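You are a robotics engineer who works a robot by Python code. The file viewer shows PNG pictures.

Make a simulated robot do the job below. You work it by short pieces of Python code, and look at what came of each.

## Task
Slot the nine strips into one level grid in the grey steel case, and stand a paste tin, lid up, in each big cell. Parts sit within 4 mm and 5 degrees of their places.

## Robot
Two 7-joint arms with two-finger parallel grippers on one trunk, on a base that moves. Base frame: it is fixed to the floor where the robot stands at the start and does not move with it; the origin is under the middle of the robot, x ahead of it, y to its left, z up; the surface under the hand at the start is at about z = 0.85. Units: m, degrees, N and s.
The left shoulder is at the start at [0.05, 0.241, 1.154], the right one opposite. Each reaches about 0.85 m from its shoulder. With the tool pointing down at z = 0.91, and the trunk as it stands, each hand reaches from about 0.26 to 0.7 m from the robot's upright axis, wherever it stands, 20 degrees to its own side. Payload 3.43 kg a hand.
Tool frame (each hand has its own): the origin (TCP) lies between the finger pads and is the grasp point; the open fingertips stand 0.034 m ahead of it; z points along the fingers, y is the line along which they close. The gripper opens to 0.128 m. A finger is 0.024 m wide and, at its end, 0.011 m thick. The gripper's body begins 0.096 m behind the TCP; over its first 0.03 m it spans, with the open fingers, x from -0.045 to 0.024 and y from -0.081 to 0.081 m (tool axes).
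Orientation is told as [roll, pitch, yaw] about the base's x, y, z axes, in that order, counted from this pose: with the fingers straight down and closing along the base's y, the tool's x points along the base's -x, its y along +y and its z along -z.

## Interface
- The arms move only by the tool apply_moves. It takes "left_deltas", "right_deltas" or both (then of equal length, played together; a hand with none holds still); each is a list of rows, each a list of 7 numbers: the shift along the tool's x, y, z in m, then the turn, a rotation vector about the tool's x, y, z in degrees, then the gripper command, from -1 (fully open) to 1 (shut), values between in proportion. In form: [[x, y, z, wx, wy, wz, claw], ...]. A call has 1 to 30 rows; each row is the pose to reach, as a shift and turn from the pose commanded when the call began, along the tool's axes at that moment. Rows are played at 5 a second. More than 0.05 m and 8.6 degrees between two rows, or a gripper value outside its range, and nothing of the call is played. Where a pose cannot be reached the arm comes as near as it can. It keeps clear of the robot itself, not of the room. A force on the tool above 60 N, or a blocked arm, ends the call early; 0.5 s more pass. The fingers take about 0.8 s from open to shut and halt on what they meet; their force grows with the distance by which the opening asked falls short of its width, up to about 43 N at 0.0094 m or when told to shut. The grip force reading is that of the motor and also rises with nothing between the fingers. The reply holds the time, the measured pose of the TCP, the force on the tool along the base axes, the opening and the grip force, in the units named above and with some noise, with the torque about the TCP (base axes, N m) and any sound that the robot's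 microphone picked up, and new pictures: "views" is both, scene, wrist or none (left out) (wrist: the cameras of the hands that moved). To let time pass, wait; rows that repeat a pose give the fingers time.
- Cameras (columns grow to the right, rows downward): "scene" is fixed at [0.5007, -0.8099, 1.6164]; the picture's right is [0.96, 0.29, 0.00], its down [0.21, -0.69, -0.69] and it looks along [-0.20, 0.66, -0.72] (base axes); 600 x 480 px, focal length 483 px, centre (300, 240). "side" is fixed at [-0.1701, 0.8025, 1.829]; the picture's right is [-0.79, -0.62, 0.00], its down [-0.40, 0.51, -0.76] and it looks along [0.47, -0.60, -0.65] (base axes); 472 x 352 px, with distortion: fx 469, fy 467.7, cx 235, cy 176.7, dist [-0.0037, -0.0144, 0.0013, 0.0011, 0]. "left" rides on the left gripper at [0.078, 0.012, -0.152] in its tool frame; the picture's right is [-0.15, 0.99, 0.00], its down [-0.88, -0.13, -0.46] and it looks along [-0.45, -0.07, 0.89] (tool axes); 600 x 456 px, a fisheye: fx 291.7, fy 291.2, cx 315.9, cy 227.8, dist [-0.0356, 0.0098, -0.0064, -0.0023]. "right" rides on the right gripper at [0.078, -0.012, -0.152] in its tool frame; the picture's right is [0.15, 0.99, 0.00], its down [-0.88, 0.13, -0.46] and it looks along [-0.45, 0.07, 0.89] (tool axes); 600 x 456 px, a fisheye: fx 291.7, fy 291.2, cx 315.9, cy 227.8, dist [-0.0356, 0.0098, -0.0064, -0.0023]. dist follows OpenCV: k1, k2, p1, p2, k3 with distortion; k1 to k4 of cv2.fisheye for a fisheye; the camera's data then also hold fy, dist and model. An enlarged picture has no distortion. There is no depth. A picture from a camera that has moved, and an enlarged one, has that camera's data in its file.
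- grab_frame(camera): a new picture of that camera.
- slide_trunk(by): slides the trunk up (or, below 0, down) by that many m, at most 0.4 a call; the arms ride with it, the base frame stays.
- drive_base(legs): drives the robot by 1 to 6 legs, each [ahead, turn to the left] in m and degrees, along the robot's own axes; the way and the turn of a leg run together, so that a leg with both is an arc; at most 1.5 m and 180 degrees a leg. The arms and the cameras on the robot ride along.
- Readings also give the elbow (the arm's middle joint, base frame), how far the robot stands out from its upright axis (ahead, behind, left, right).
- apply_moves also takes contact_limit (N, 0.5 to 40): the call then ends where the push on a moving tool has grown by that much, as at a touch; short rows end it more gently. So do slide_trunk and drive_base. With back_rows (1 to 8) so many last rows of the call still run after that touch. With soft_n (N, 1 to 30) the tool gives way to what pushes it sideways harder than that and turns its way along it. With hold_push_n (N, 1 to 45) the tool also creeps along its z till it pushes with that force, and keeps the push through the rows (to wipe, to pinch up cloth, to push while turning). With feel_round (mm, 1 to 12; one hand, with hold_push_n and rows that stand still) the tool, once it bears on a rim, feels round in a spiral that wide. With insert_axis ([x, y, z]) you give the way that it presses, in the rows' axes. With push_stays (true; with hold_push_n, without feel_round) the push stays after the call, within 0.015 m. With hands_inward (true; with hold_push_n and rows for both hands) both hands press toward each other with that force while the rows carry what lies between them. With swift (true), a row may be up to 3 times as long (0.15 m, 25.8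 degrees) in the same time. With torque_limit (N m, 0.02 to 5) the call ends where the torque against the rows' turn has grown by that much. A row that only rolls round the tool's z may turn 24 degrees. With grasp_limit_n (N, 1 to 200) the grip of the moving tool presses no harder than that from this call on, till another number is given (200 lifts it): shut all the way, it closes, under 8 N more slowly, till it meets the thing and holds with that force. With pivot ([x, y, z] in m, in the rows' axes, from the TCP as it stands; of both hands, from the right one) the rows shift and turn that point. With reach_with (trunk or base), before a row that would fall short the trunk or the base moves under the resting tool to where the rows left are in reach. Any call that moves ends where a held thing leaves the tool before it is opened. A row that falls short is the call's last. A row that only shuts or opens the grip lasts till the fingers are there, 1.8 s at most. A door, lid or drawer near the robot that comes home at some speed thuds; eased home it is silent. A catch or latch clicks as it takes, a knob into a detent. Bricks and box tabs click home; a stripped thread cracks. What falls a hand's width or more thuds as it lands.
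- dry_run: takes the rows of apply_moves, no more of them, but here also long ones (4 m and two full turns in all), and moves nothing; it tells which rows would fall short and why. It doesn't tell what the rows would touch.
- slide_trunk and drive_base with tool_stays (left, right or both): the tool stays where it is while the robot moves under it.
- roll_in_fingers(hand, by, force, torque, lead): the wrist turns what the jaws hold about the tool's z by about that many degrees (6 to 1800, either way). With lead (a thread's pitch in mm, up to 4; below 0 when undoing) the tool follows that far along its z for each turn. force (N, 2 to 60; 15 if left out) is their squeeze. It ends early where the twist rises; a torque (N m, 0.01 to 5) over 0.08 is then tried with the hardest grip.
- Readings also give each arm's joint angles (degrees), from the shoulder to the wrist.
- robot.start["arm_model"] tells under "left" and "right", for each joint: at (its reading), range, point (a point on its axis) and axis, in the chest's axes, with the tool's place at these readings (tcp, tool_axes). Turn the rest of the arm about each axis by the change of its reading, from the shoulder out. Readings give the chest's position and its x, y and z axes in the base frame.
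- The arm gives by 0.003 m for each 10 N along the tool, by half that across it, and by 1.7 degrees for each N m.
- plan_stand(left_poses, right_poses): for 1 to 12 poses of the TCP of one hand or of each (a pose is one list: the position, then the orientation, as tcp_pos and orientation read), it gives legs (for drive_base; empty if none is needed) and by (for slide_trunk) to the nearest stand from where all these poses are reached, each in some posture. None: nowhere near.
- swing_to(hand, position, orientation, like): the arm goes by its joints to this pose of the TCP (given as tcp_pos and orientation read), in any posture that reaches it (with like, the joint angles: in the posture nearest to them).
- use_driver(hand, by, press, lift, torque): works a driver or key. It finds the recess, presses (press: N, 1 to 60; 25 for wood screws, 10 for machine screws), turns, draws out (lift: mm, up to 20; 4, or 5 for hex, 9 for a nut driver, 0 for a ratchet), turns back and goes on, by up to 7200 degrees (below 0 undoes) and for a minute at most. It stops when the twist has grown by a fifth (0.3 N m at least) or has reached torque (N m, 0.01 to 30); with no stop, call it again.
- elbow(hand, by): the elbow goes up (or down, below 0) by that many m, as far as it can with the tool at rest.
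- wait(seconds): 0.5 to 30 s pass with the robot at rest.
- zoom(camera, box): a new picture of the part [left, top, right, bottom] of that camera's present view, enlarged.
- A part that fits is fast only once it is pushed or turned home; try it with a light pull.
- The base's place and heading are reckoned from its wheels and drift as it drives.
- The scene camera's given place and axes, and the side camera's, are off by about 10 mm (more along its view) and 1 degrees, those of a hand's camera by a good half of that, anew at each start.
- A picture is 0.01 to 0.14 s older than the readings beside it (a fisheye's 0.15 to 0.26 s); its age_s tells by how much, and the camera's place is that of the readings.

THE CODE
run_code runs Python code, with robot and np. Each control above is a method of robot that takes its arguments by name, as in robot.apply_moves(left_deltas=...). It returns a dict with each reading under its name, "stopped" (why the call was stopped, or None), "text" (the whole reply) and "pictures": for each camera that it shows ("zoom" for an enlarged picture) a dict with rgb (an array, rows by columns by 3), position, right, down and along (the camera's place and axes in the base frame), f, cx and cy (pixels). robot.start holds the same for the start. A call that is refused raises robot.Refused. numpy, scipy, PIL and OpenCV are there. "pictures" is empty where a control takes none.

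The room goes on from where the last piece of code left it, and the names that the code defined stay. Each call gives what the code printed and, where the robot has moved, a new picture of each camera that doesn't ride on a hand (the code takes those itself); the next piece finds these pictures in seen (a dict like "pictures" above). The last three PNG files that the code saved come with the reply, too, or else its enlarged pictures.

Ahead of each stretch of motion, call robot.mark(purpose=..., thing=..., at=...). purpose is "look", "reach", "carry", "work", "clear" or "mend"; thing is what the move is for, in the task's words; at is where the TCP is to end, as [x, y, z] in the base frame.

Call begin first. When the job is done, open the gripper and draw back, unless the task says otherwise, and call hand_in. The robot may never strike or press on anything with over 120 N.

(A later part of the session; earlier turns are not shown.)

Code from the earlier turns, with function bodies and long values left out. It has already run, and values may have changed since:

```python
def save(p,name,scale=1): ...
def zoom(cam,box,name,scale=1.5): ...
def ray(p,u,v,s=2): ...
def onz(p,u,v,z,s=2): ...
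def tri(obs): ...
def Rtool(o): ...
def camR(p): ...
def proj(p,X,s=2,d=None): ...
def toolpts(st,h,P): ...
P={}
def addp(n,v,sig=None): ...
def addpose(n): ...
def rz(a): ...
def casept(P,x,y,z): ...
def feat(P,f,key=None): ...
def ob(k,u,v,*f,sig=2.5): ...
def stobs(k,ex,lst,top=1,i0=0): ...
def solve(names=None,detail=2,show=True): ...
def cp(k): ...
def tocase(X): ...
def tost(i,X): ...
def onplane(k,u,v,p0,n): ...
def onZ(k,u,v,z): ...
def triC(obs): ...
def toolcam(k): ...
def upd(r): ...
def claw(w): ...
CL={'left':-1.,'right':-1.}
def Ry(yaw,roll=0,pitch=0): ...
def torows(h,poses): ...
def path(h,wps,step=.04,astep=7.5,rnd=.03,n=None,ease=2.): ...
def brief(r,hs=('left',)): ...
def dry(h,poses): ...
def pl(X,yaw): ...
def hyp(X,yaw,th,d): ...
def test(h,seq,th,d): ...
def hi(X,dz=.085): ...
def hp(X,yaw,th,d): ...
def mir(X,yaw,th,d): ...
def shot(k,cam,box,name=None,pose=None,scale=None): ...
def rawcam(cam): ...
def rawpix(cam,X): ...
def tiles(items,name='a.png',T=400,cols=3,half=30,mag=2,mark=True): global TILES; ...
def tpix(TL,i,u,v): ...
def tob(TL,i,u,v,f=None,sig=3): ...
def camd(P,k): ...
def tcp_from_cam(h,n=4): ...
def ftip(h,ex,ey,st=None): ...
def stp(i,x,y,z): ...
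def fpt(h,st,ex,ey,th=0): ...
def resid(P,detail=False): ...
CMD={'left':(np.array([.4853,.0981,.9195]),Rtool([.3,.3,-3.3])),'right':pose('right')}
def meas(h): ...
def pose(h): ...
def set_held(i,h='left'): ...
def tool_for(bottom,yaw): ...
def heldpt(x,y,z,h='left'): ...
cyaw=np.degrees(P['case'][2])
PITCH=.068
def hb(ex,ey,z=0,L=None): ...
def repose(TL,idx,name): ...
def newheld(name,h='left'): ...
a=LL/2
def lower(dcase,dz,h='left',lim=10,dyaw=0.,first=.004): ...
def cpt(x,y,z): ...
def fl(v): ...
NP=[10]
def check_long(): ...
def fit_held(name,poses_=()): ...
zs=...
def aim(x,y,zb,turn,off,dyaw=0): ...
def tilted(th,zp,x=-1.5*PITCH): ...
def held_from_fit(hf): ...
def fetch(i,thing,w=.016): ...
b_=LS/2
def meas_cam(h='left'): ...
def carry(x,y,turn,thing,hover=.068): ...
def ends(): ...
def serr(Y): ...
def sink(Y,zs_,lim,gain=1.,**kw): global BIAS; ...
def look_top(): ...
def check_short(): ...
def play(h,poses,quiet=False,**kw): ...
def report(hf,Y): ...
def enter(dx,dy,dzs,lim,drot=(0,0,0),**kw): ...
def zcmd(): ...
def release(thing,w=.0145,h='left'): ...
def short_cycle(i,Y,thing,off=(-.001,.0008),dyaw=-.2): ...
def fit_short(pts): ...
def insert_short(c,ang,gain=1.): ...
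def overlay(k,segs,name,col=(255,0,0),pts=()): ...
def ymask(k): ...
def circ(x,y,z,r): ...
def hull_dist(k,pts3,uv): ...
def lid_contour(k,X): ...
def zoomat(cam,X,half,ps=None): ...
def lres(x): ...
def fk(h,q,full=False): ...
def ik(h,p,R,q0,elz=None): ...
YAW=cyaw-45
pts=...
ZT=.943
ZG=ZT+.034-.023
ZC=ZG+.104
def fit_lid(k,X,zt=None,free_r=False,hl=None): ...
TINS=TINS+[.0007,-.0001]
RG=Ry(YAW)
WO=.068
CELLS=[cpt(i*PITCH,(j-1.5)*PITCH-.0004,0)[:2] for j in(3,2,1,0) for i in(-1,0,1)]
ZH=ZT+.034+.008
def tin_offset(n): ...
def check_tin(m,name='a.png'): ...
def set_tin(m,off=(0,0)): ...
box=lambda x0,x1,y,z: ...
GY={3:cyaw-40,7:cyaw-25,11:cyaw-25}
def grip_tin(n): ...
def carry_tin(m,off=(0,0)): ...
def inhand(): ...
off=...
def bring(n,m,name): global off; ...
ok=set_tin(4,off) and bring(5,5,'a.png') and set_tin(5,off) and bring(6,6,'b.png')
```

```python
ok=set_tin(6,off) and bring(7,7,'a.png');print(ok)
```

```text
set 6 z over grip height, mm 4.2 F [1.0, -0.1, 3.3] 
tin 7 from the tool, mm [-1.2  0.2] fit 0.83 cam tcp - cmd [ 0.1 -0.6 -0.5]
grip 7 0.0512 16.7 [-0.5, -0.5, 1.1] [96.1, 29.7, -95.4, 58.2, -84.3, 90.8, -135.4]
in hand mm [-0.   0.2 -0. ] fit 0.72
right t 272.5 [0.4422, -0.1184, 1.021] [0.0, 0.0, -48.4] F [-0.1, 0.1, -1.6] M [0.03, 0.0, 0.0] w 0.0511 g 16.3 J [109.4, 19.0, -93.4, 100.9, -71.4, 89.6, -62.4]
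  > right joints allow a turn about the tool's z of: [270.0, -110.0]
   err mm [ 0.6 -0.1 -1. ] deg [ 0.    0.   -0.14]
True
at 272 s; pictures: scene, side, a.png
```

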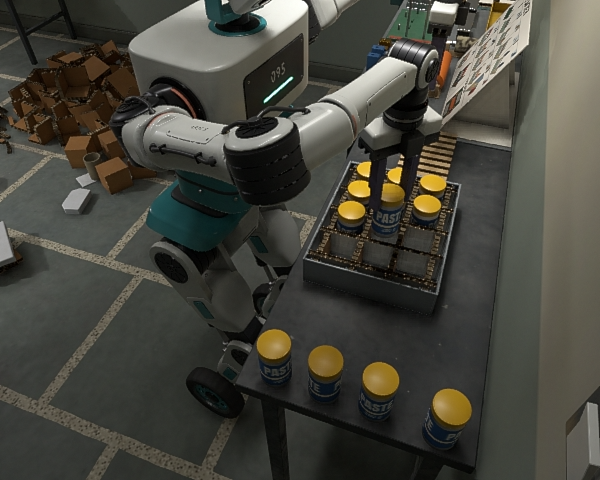

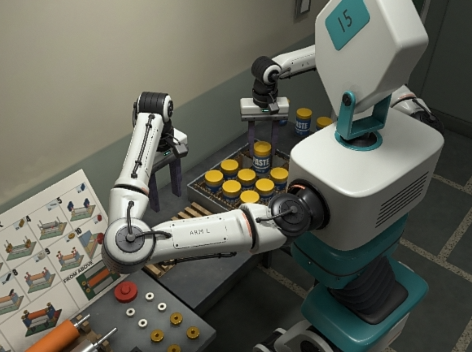

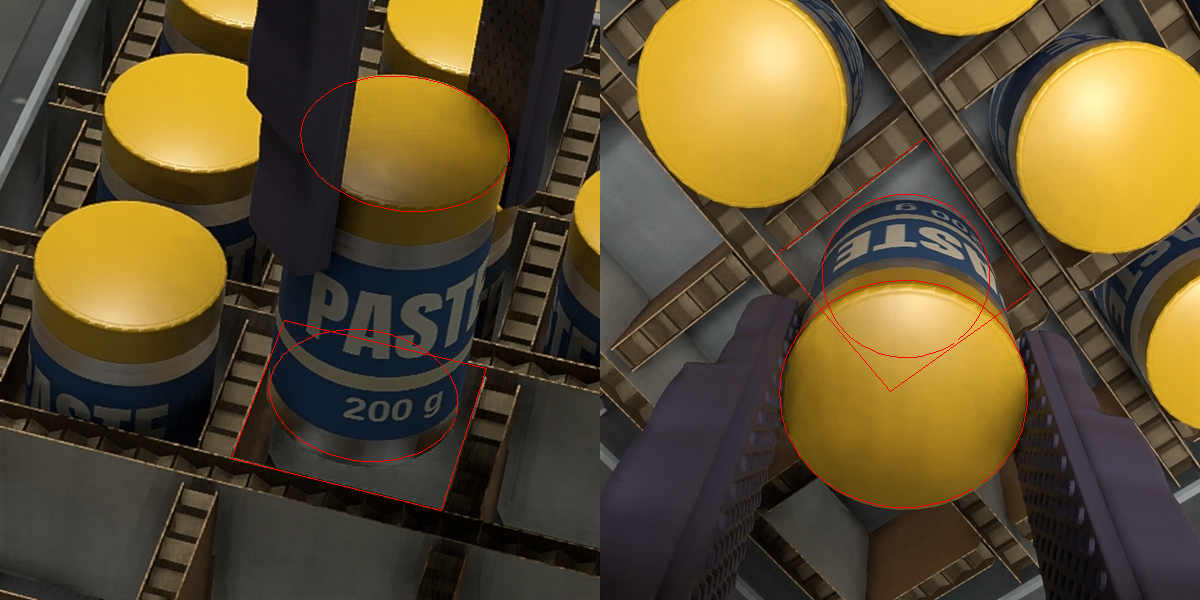

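```python
ok=set_tin(7,off) and bring(8,8,'a.png');print(ok)
```

```text
set 7 z over grip height, mm 4.3 F [0.5, -0.6, 2.1] 
tin 8 from the tool, mm [-0.4  1.8] fit 0.46 cam tcp - cmd [ 0.4 -0.9 -0.8]
grip 8 0.0518 16.5 [1.0, -0.3, 0.0] [101.3, 82.3, -95.0, 122.5, -85.4, 94.6, -103.3]
in hand mm [-0.2 -0.   0. ] fit 0.81
right t 288.2 [0.5101, -0.1224, 1.0222] [-0.1, -0.1, -48.3] F [-0.3, 0.2, -2.4] M [0.04, 0.06, 0.0] w 0.0518 g 16.1 J [107.2, 13.4, -94.5, 83.6, -73.3, 91.6, -73.8]
  > right joints allow a turn about the tool's z of: [270.0, -100.0]
   err mm [ 0.7 -0.5  0.2] deg [-0.14  0.01 -0.04]
True
at 288 s; pictures: scene, side, a.png
```

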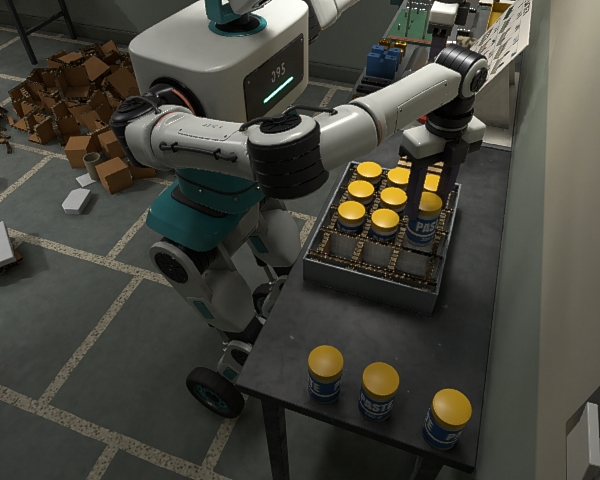

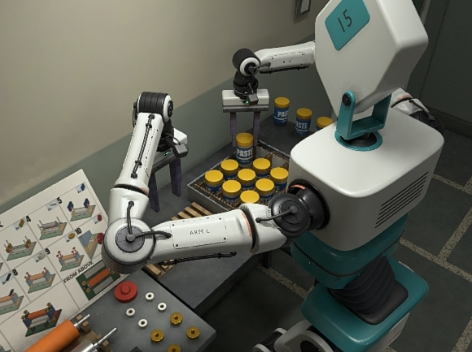

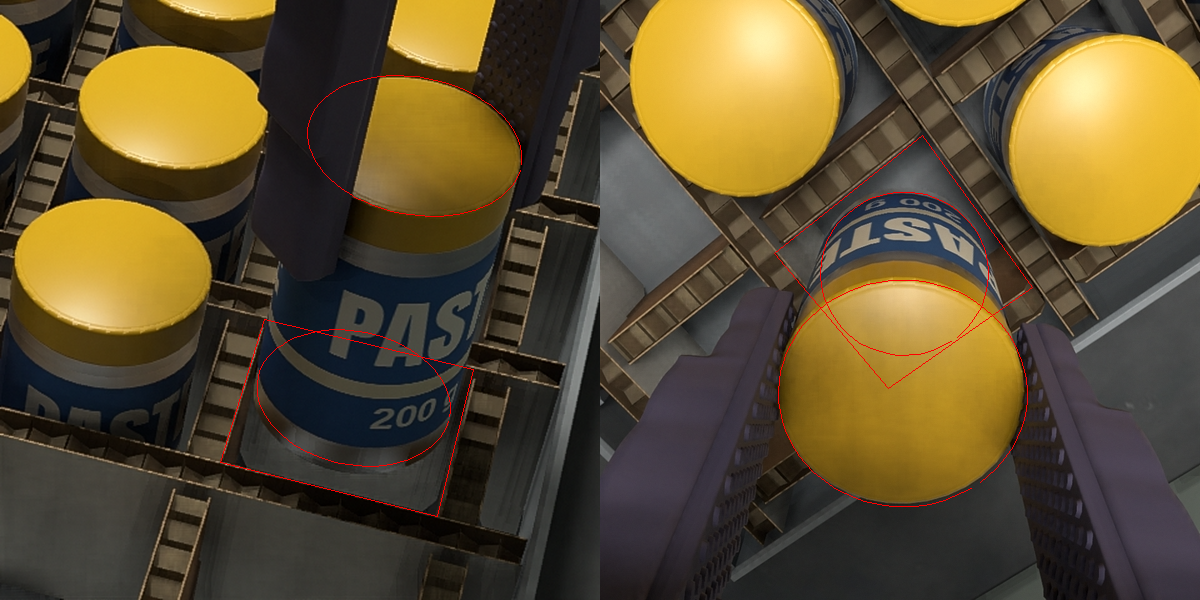

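```python
ok=set_tin(8,off+[.0005,.0004]) and bring(9,9,'a.png') and set_tin(9,off) and bring(10,10,'b.png');print(ok)
```

```text
set 8 z over grip height, mm 5.0 F [1.5, -1.2, 3.6] 
tin 9 from the tool, mm [0.2 1.3] fit 0.56 cam tcp - cmd [-0.2 -0.8  0.5]
grip 9 0.0513 20.9 [0.7, -0.7, -0.3] [103.6, 67.6, -100.1, 105.1, -84.4, 91.2, -106.6]
in hand mm [ 0.   0.1 -0. ] fit 0.85
right t 303.5 [0.3714, -0.1824, 1.0214] [-0.3, 0.0, -48.3] F [0.1, -0.6, -2.5] M [-0.02, 0.01, -0.01] w 0.0514 g 20.3 J [112.9, 35.2, -93.6, 120.5, -68.8, 89.1, -59.2]
  > right joints allow a turn about the tool's z of: [270.0, -120.0]
   err mm [ 1.4  0.1 -0.6] deg [-0.2   0.22 -0.04]
set 9 z over grip height, mm 4.4 F [0.6, -1.7, 2.7] 
tin 10 from the tool, mm [-0.4 -0.1] fit 1.0 cam tcp - cmd [ 0.9 -0.6 -0.7]
grip 10 0.0511 21.1 [-0.8, -0.2, 0.0] [101.4, 53.4, -100.6, 84.6, -83.2, 89.2, -113.1]
in hand mm [-0.2  0.1  0. ] fit 0.85
right t 318.8 [0.437, -0.1861, 1.0223] [0.2, -0.2, -48.4] F [-0.9, -0.8, -2.7] M [-0.02, 0.0, 0.02] w 0.0511 g 20.8 J [110.6, 30.6, -95.1, 106.2, -71.7, 90.2, -68.8]
  > right joints allow a turn about the tool's z of: [270.0, -100.0]
   err mm [-0.8 -0.1  0.3] deg [-0.02 -0.28 -0.14]
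True
at 319 s; pictures: scene, side, a.png, b.png
```

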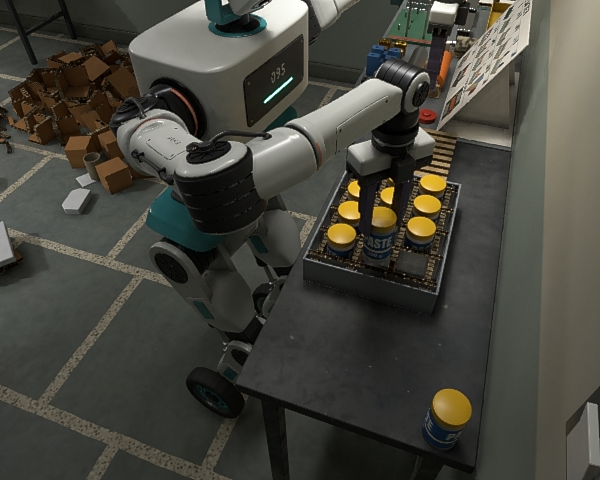

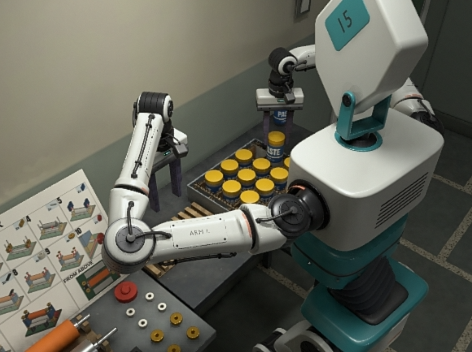

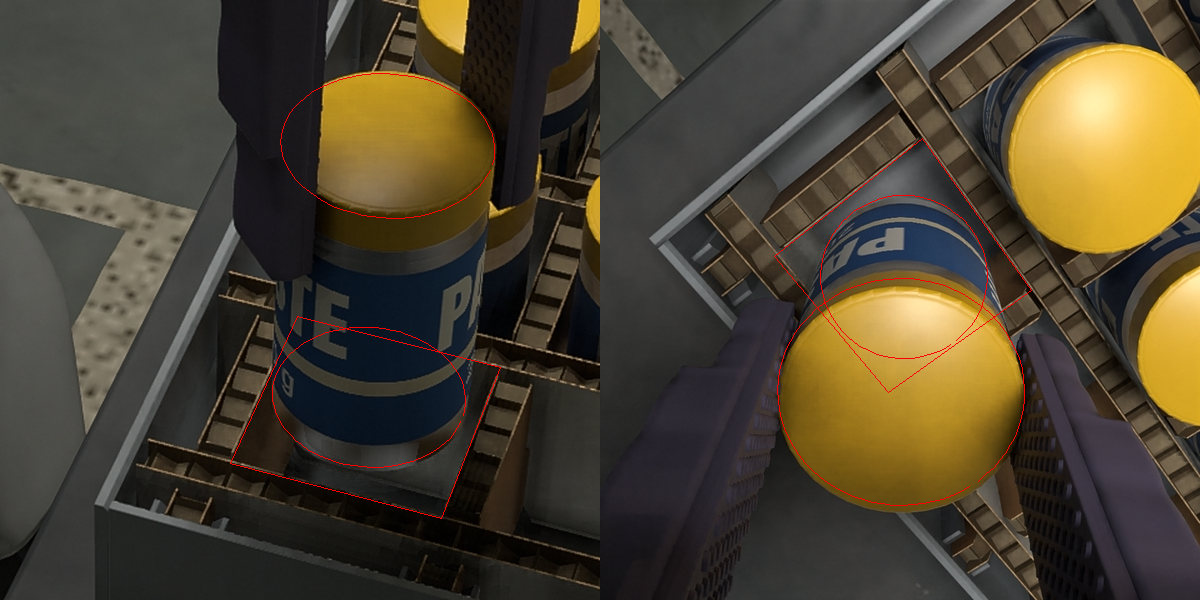

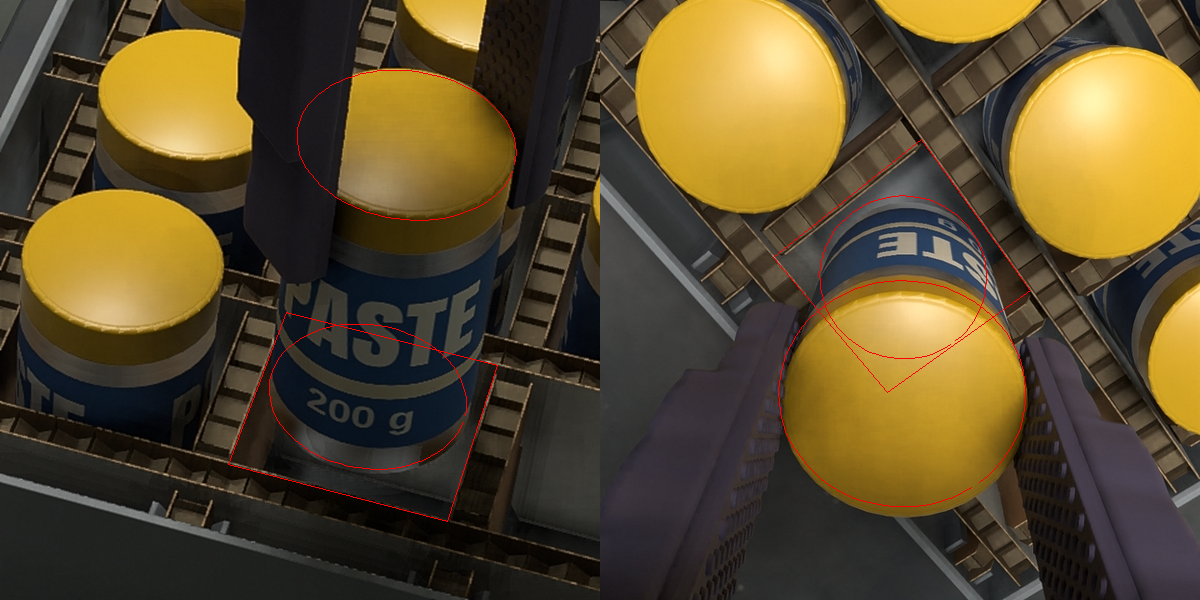

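```python
ok=set_tin(10,off);print(ok)
nw=rz(P['case'][2])@[1,0,0];pw=np.array([.6609,-.4496,1.096])
for u,v in[(1064,735),(1200,585),(1066,790),(1066,955),(1150,650),(1190,657)]:
    print((u,v),onplane('w1',u,v,pw,nw),onplane('w1',u,v,pw-.02*nw,nw))
```

```text
set 10 z over grip height, mm 4.1 F [-0.5, 0.7, 3.5] 
True
(1064, 735) [ 0.6542 -0.5721  1.1715] [ 0.6325 -0.6026  1.2259]
(1200, 585) [ 0.6542 -0.5712  1.2395] [ 0.6325 -0.6019  1.2851]
(1066, 790) [ 0.6535 -0.5851  1.1722] [ 0.6319 -0.614   1.2266]
(1066, 955) [ 0.6516 -0.6201  1.1712] [ 0.6302 -0.6445  1.2257]
(1150, 650) [ 0.6541 -0.5736  1.2162] [ 0.6324 -0.604   1.2648]
(1190, 657) [ 0.6536 -0.5837  1.2335] [ 0.6319 -0.6128  1.2799]
at 323 s; pictures: scene, side
```

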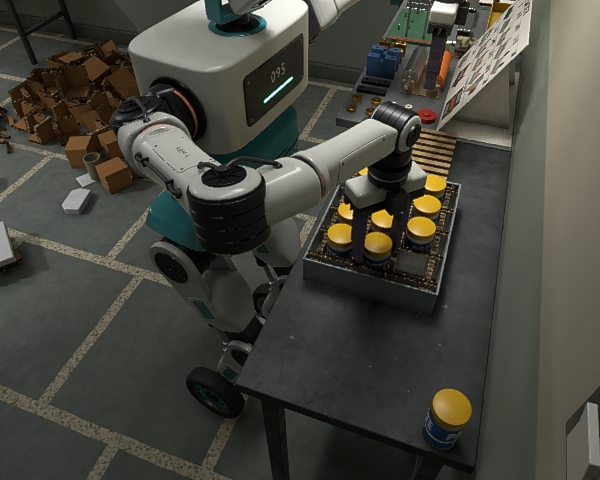

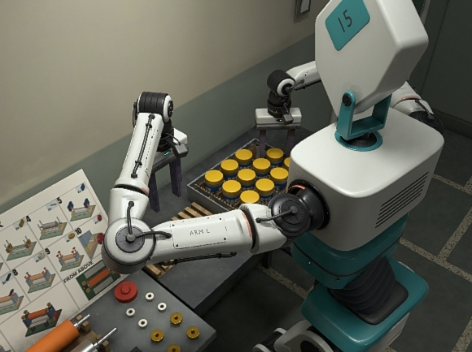

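```python
n=11;X=TINS[n];p,_=pose('right');Rn=Ry(GY[n]);zh=ZT+.034+.035
robot.mark(purpose='reach',thing='paste tin',at=fl(np.r_[X,ZG]))
up=[(np.r_[p[:2],p[2]+dz],RG,CL['right']) for dz in(.005,.015)];c0=CMD['right'];CMD['right']=up[-1][:2]
poses=up+path('right',[(np.r_[p[:2],zh],None,None),(np.r_[X+[-.02,.06],zh-.006],Rn,claw(WO)),(np.r_[X,ZH+.004],None,None)],rnd=.02,step=.03,ease=3.5)+[(np.r_[X,ZH],Rn,claw(WO))];CMD['right']=c0
t=robot.dry_run(right_deltas=torows('right',poses+[(np.r_[X,ZG],Rn,0)]))['text'];print(t)
ok='every row' in t
if ok:
    r=play('right',poses);d=tin_offset(n);ok=not r['stopped'] and np.linalg.norm(r['right_force'])<4 and np.linalg.norm(d)<.005
if ok:
    r=play('right',[(np.r_[X,z],Rn,claw(WO)) for z in np.linspace(ZH,ZG,4)[1:]],contact_limit=5,quiet=True);ok=not r['stopped']
if ok:
    r=play('right',[(np.r_[X,ZG],Rn,1.)]*2,grasp_limit_n=20);ok=.046<r['right_gripper_width']<.056
if ok:
    off=inhand();Cc=CELLS[11]+off
    robot.mark(purpose='carry',thing='paste tin',at=fl(np.r_[Cc,ZG+.003]))
    poses=path('right',[(np.r_[X+[-.003,0],ZG+.025],None,None),(np.r_[X+[-.04,.06],ZC-.015],Ry(GY[n]-5),None),(np.r_[Cc+[.01,-.05],ZC-.005],RG,None),(np.r_[Cc,ZC-.012],None,None)],rnd=.02,step=.03,ease=3.)+[(np.r_[Cc,z],RG,1.) for z in(ZC-.020,ZC-.030,ZG+.068)]
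    t=robot.dry_run(right_deltas=torows('right',poses))['text'];print(t)
    if 'every row' in t: r=play('right',poses);check_tin(11)
```

```text
every row is in reach
right t 327.4 [0.596, -0.4631, 0.9844] [-0.1, 0.0, -28.3] F [-0.3, 0.0, 0.1] M [0.0, -0.02, -0.01] w 0.0683 g 0.2 J [99.3, 30.4, -97.8, 43.3, -82.4, 93.8, -151.1]
  > right joints allow a turn about the tool's z of: [320.0, -20.0]
   err mm [-0.3 -0.  -0.6] deg [-0.09  0.05 -0.04]
tin 11 from the tool, mm [-1.   0.9] fit 0.71 cam tcp - cmd [ 1.4 -1.5 -1. ]
right t 330.6 [0.5968, -0.464, 0.9529] [-0.2, 0.0, -28.3] F [0.5, 0.2, -0.2] M [-0.02, 0.02, -0.02] w 0.0507 g 16.8 J [96.4, 31.1, -98.0, 44.9, -83.0, 90.6, -150.3]
  > right joints allow a turn about the tool's z of: [320.0, -20.0]
   err mm [ 0.5 -0.9 -1.1] deg [-0.18  0.09 -0.04]
in hand mm [ 0.5  0.1 -0. ] fit 0.8
every row is in reach
right t 334.5 [0.5063, -0.1908, 1.0222] [0.2, 0.0, -48.2] F [-0.2, 0.1, -2.1] M [-0.04, 0.01, 0.01] w 0.0506 g 16.8 J [108.0, 24.0, -95.9, 89.0, -73.6, 91.7, -79.5]
  > right joints allow a turn about the tool's z of: [270.0, -90.0]
   err mm [ 0.2 -0.6  0.2] deg [ 0.13 -0.15  0.06]
at 335 s; pictures: scene, side, a.png
```

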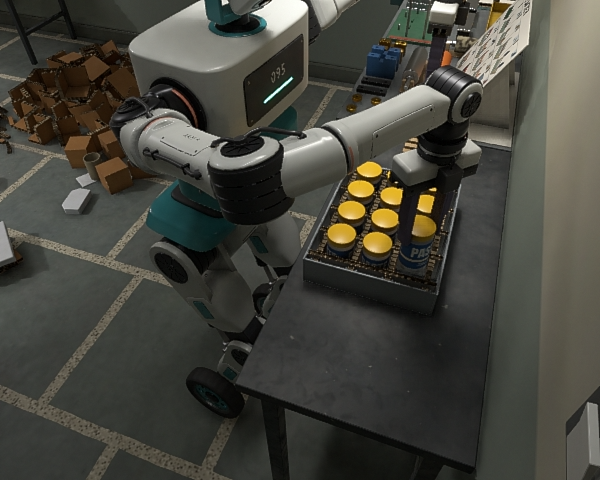

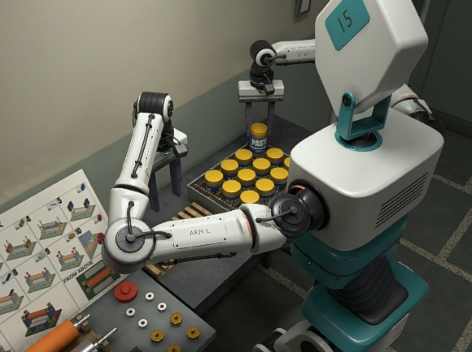

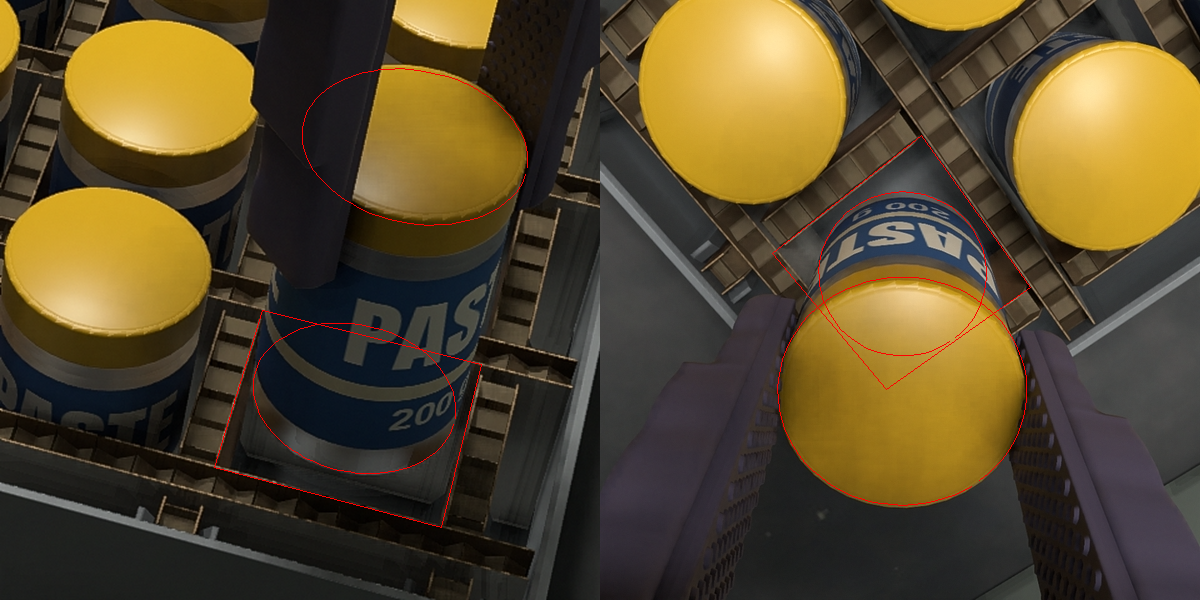

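```python
ok=set_tin(11,off);print(ok)
if ok:
    p,_=pose('right');end=np.array([.40,-.40,1.08]);robot.mark(purpose='clear',thing='paste tin',at=fl(end))
    up=[(np.r_[p[:2],p[2]+dz],RG,CL['right']) for dz in(.005,.015)];c0=CMD['right'];CMD['right']=up[-1][:2]
    poses=up+path('right',[(np.r_[p[:2],1.02],None,None),(end,None,-1.)],rnd=.016,step=.038);CMD['right']=c0
    r=play('right',poses)
    shot('f1','scene',[290,140,490,300],'a.png')
    shot('f2','side',[180,125,320,230],'b.png')
    save(rawcam('right'),'c.png',2)
```

```text
set 11 z over grip height, mm 3.8 F [-1.0, 0.9, 0.7] 
True
right t 341.1 [0.4004, -0.4004, 1.0806] [0.1, 0.2, -48.0] F [-0.2, 0.4, -0.5] M [-0.01, 0.03, -0.01] w 0.1255 g 0.0 J [116.6, 61.6, -93.4, 104.4, -72.3, 105.9, -99.0]
  > right joints allow a turn about the tool's z of: [270.0, -70.0]
   err mm [ 0.4 -0.4  0.6] deg [0.22 0.06 0.26]
at 341 s; pictures: scene, side, a.png, b.png, c.png
```

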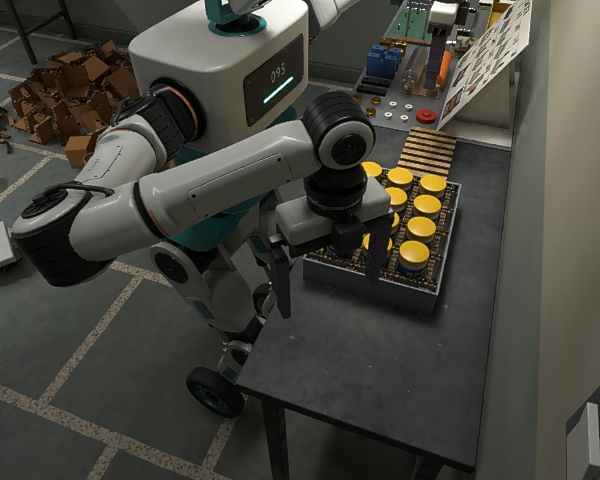

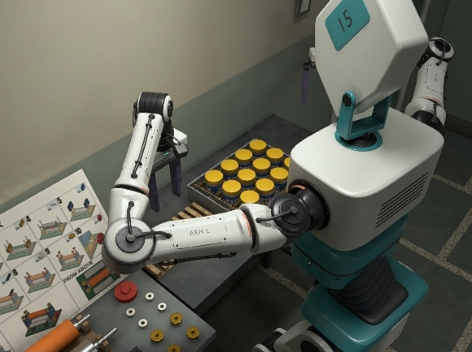

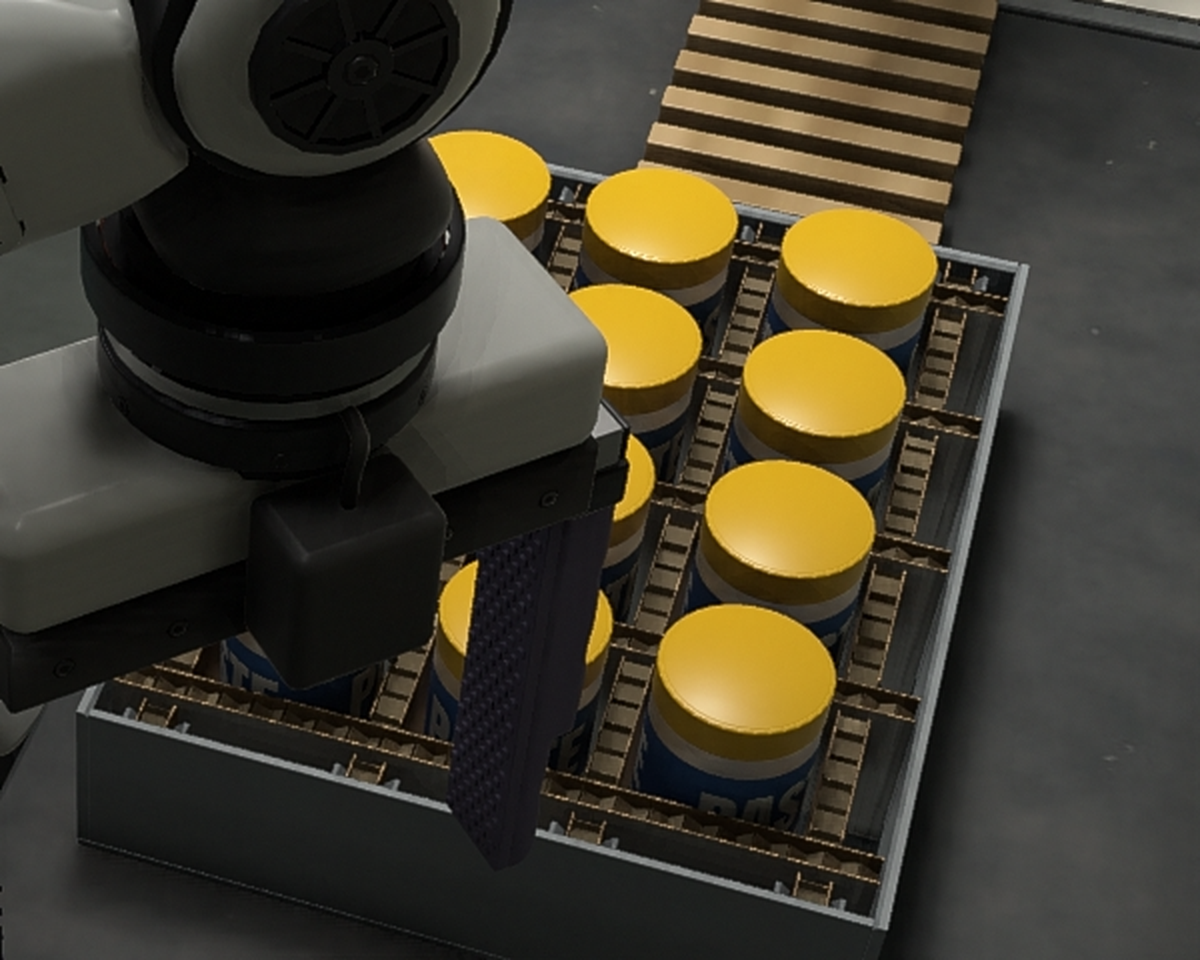

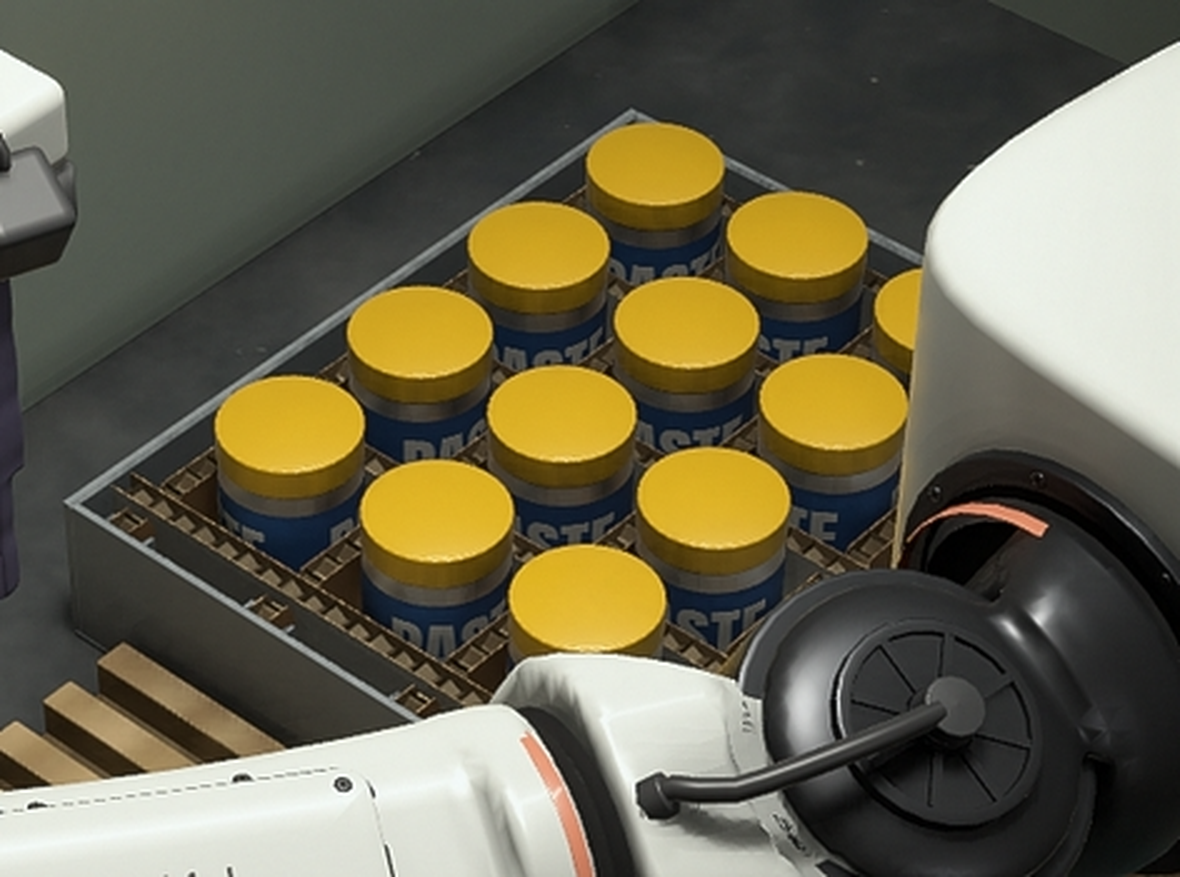

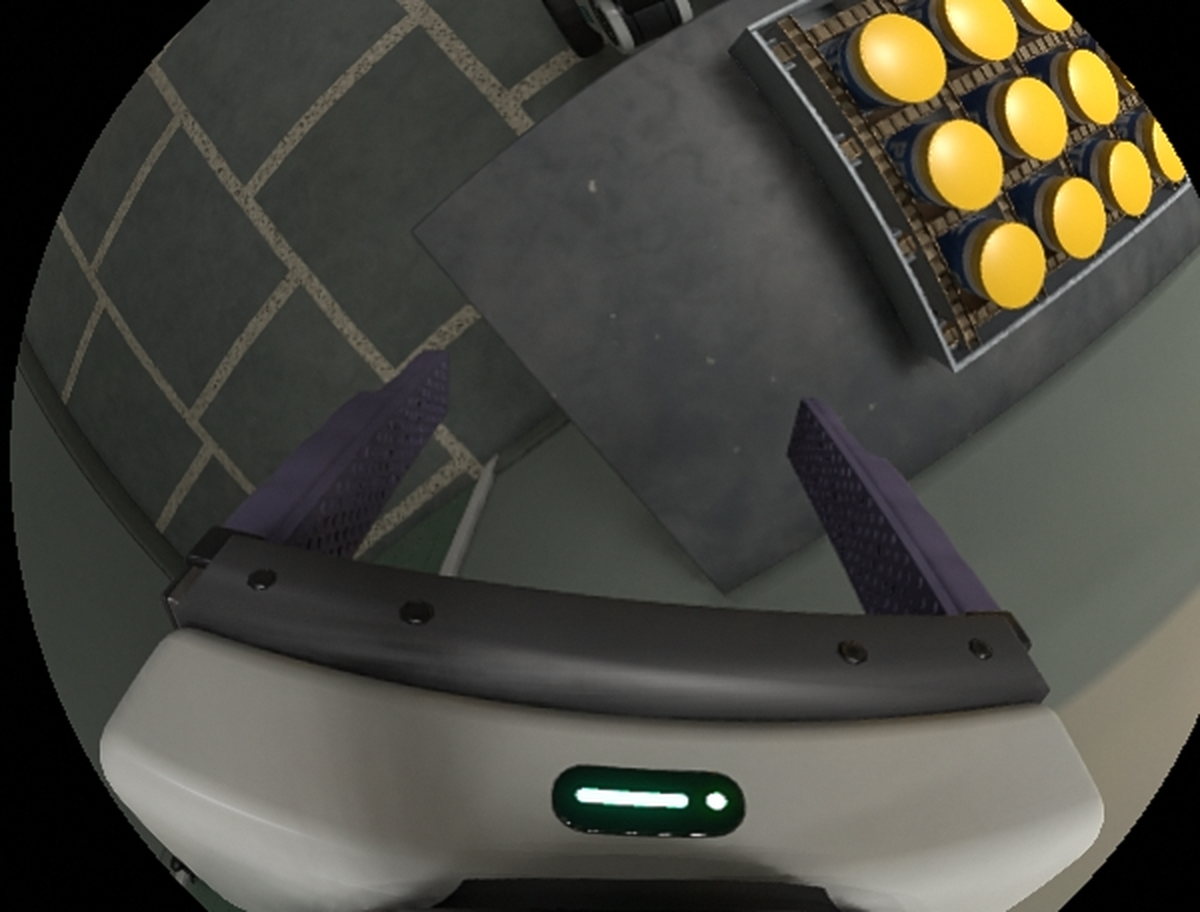

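```python
zl=ZT+.003
for k,nm in(('f1','a.png'),('f2','b.png')): overlay(k,[circ(*c_,zl,.0262) for c_ in CELLS],nm,pts=pts)
shot('f3','left',[20,90,220,290],pose='L61');overlay('f3',[circ(*c_,zl,.0262) for c_ in CELLS],'c.png',pts=pts)
rawcam('side');rawcam('right')
for m,c_ in enumerate(CELLS):
    X=np.r_[c_,zl];out=[]
    for cam in('side','right'):
        k=zoomat(cam,X,20 if cam=='side' else 40,'R99' if cam=='right' else None)
        if k is None: continue
        try: o=fit_lid(k,X)
        except Exception: o=None
        if o is not None and o[1]>.5: out.append((cam,((o[0][:2]-c_)*1000).round(1).tolist(),round(o[1],2)))
    print(m,out)
```

```text
0 []
1 []
2 []
3 []
4 []
5 []
6 []
7 []
8 []
9 []
10 []
11 []
at 341 s; pictures: a.png, b.png, c.png
```

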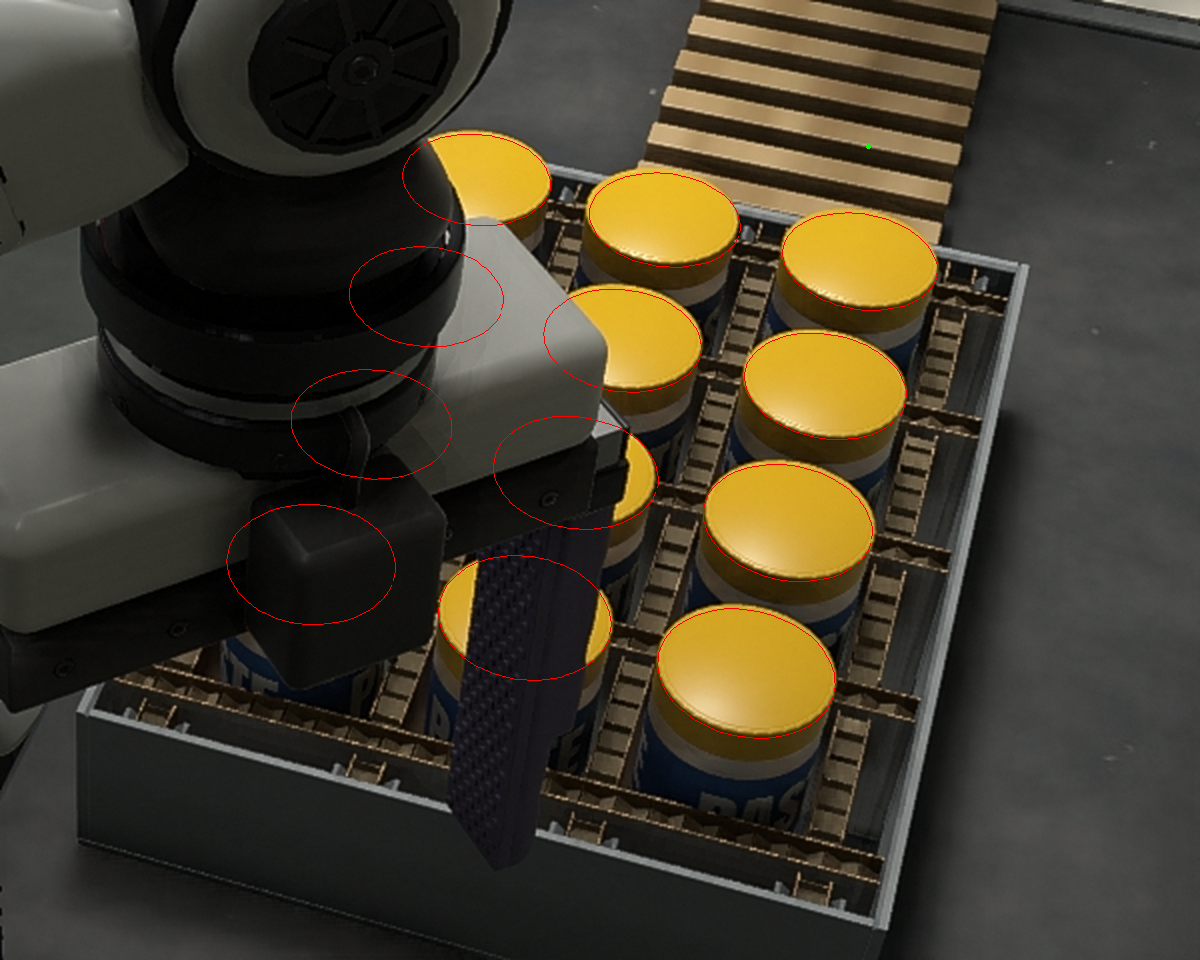

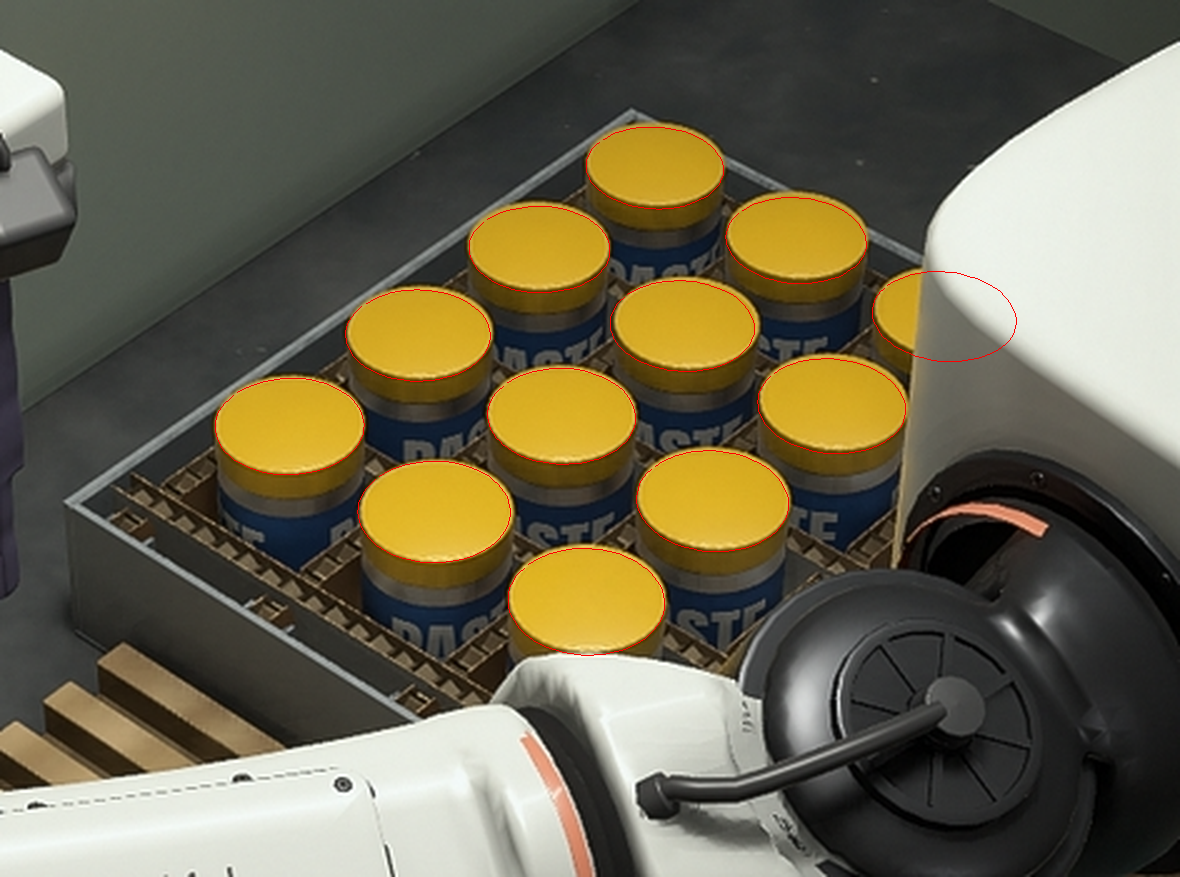

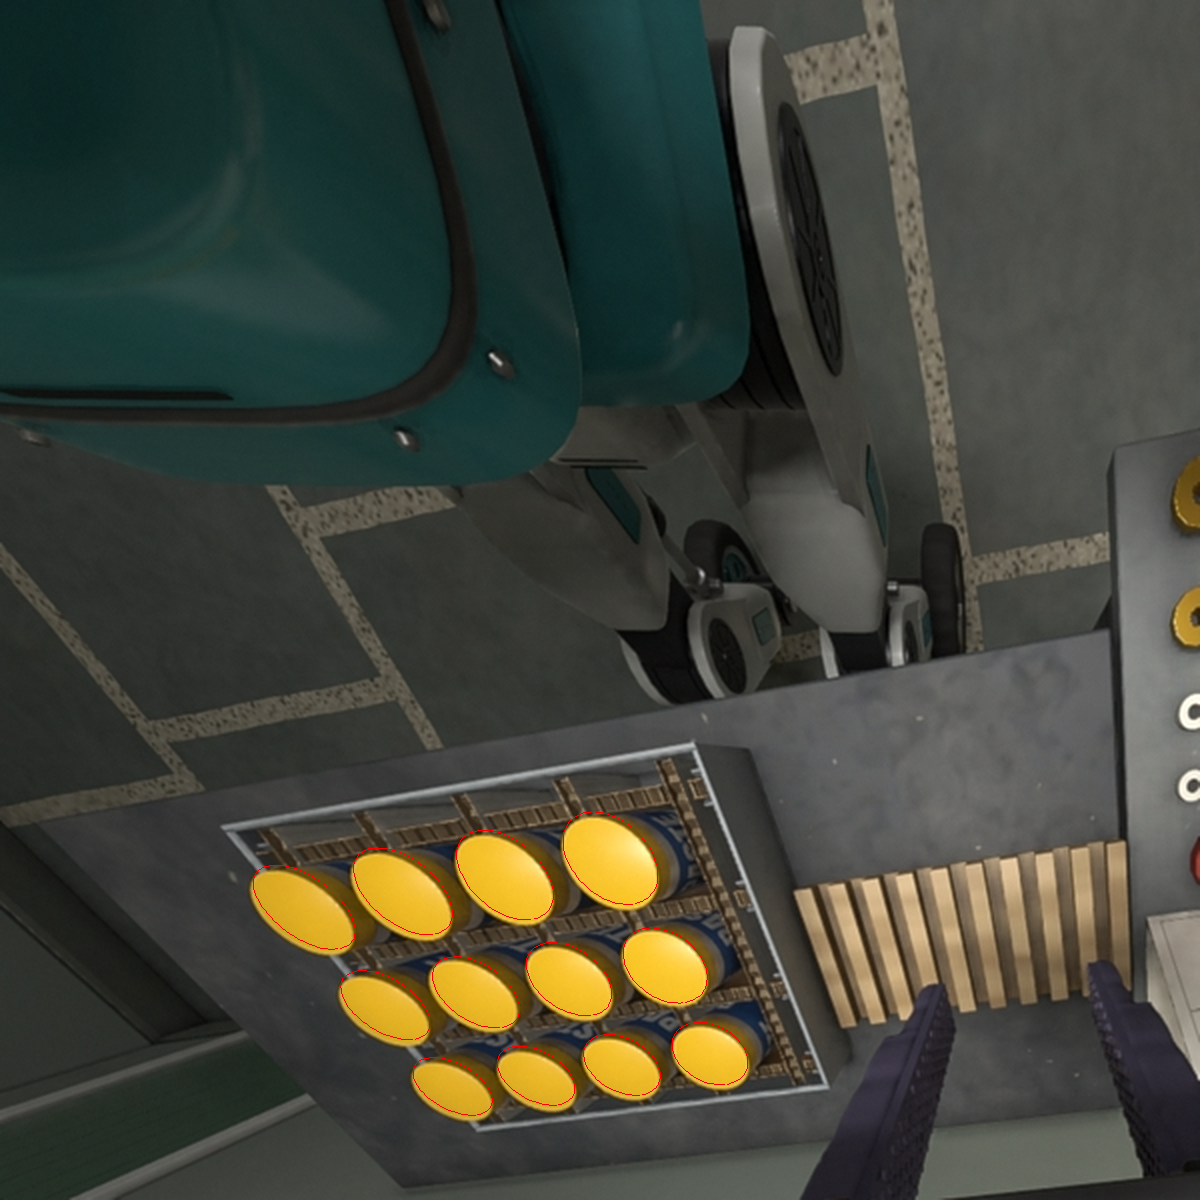

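```python
gp=[cpt(x,j*PITCH-.0004+d,zs) for j in range(-2,3) for d in(-.005,.005) for x in(-b_,b_)]+[cpt(i*PITCH+d,y,zs) for i in(-1.5,-.5,.5,1.5) for d in(-.005,.005) for y in(-a,a)]+[feat(P,('case',u,v,1)) for u in(-1,1) for v in(-1,1)]
overlay('f1',[],'a.png',pts=gp)
shot('f4','left',[40,85,215,285],pose='L61')
rawcam('left');k=zoomat('left',cpt(-.03,.04,zs),80,'L61');overlay(k,[],'b.png',pts=gp)
```

```text
at 341 s; pictures: a.png, b.png
```

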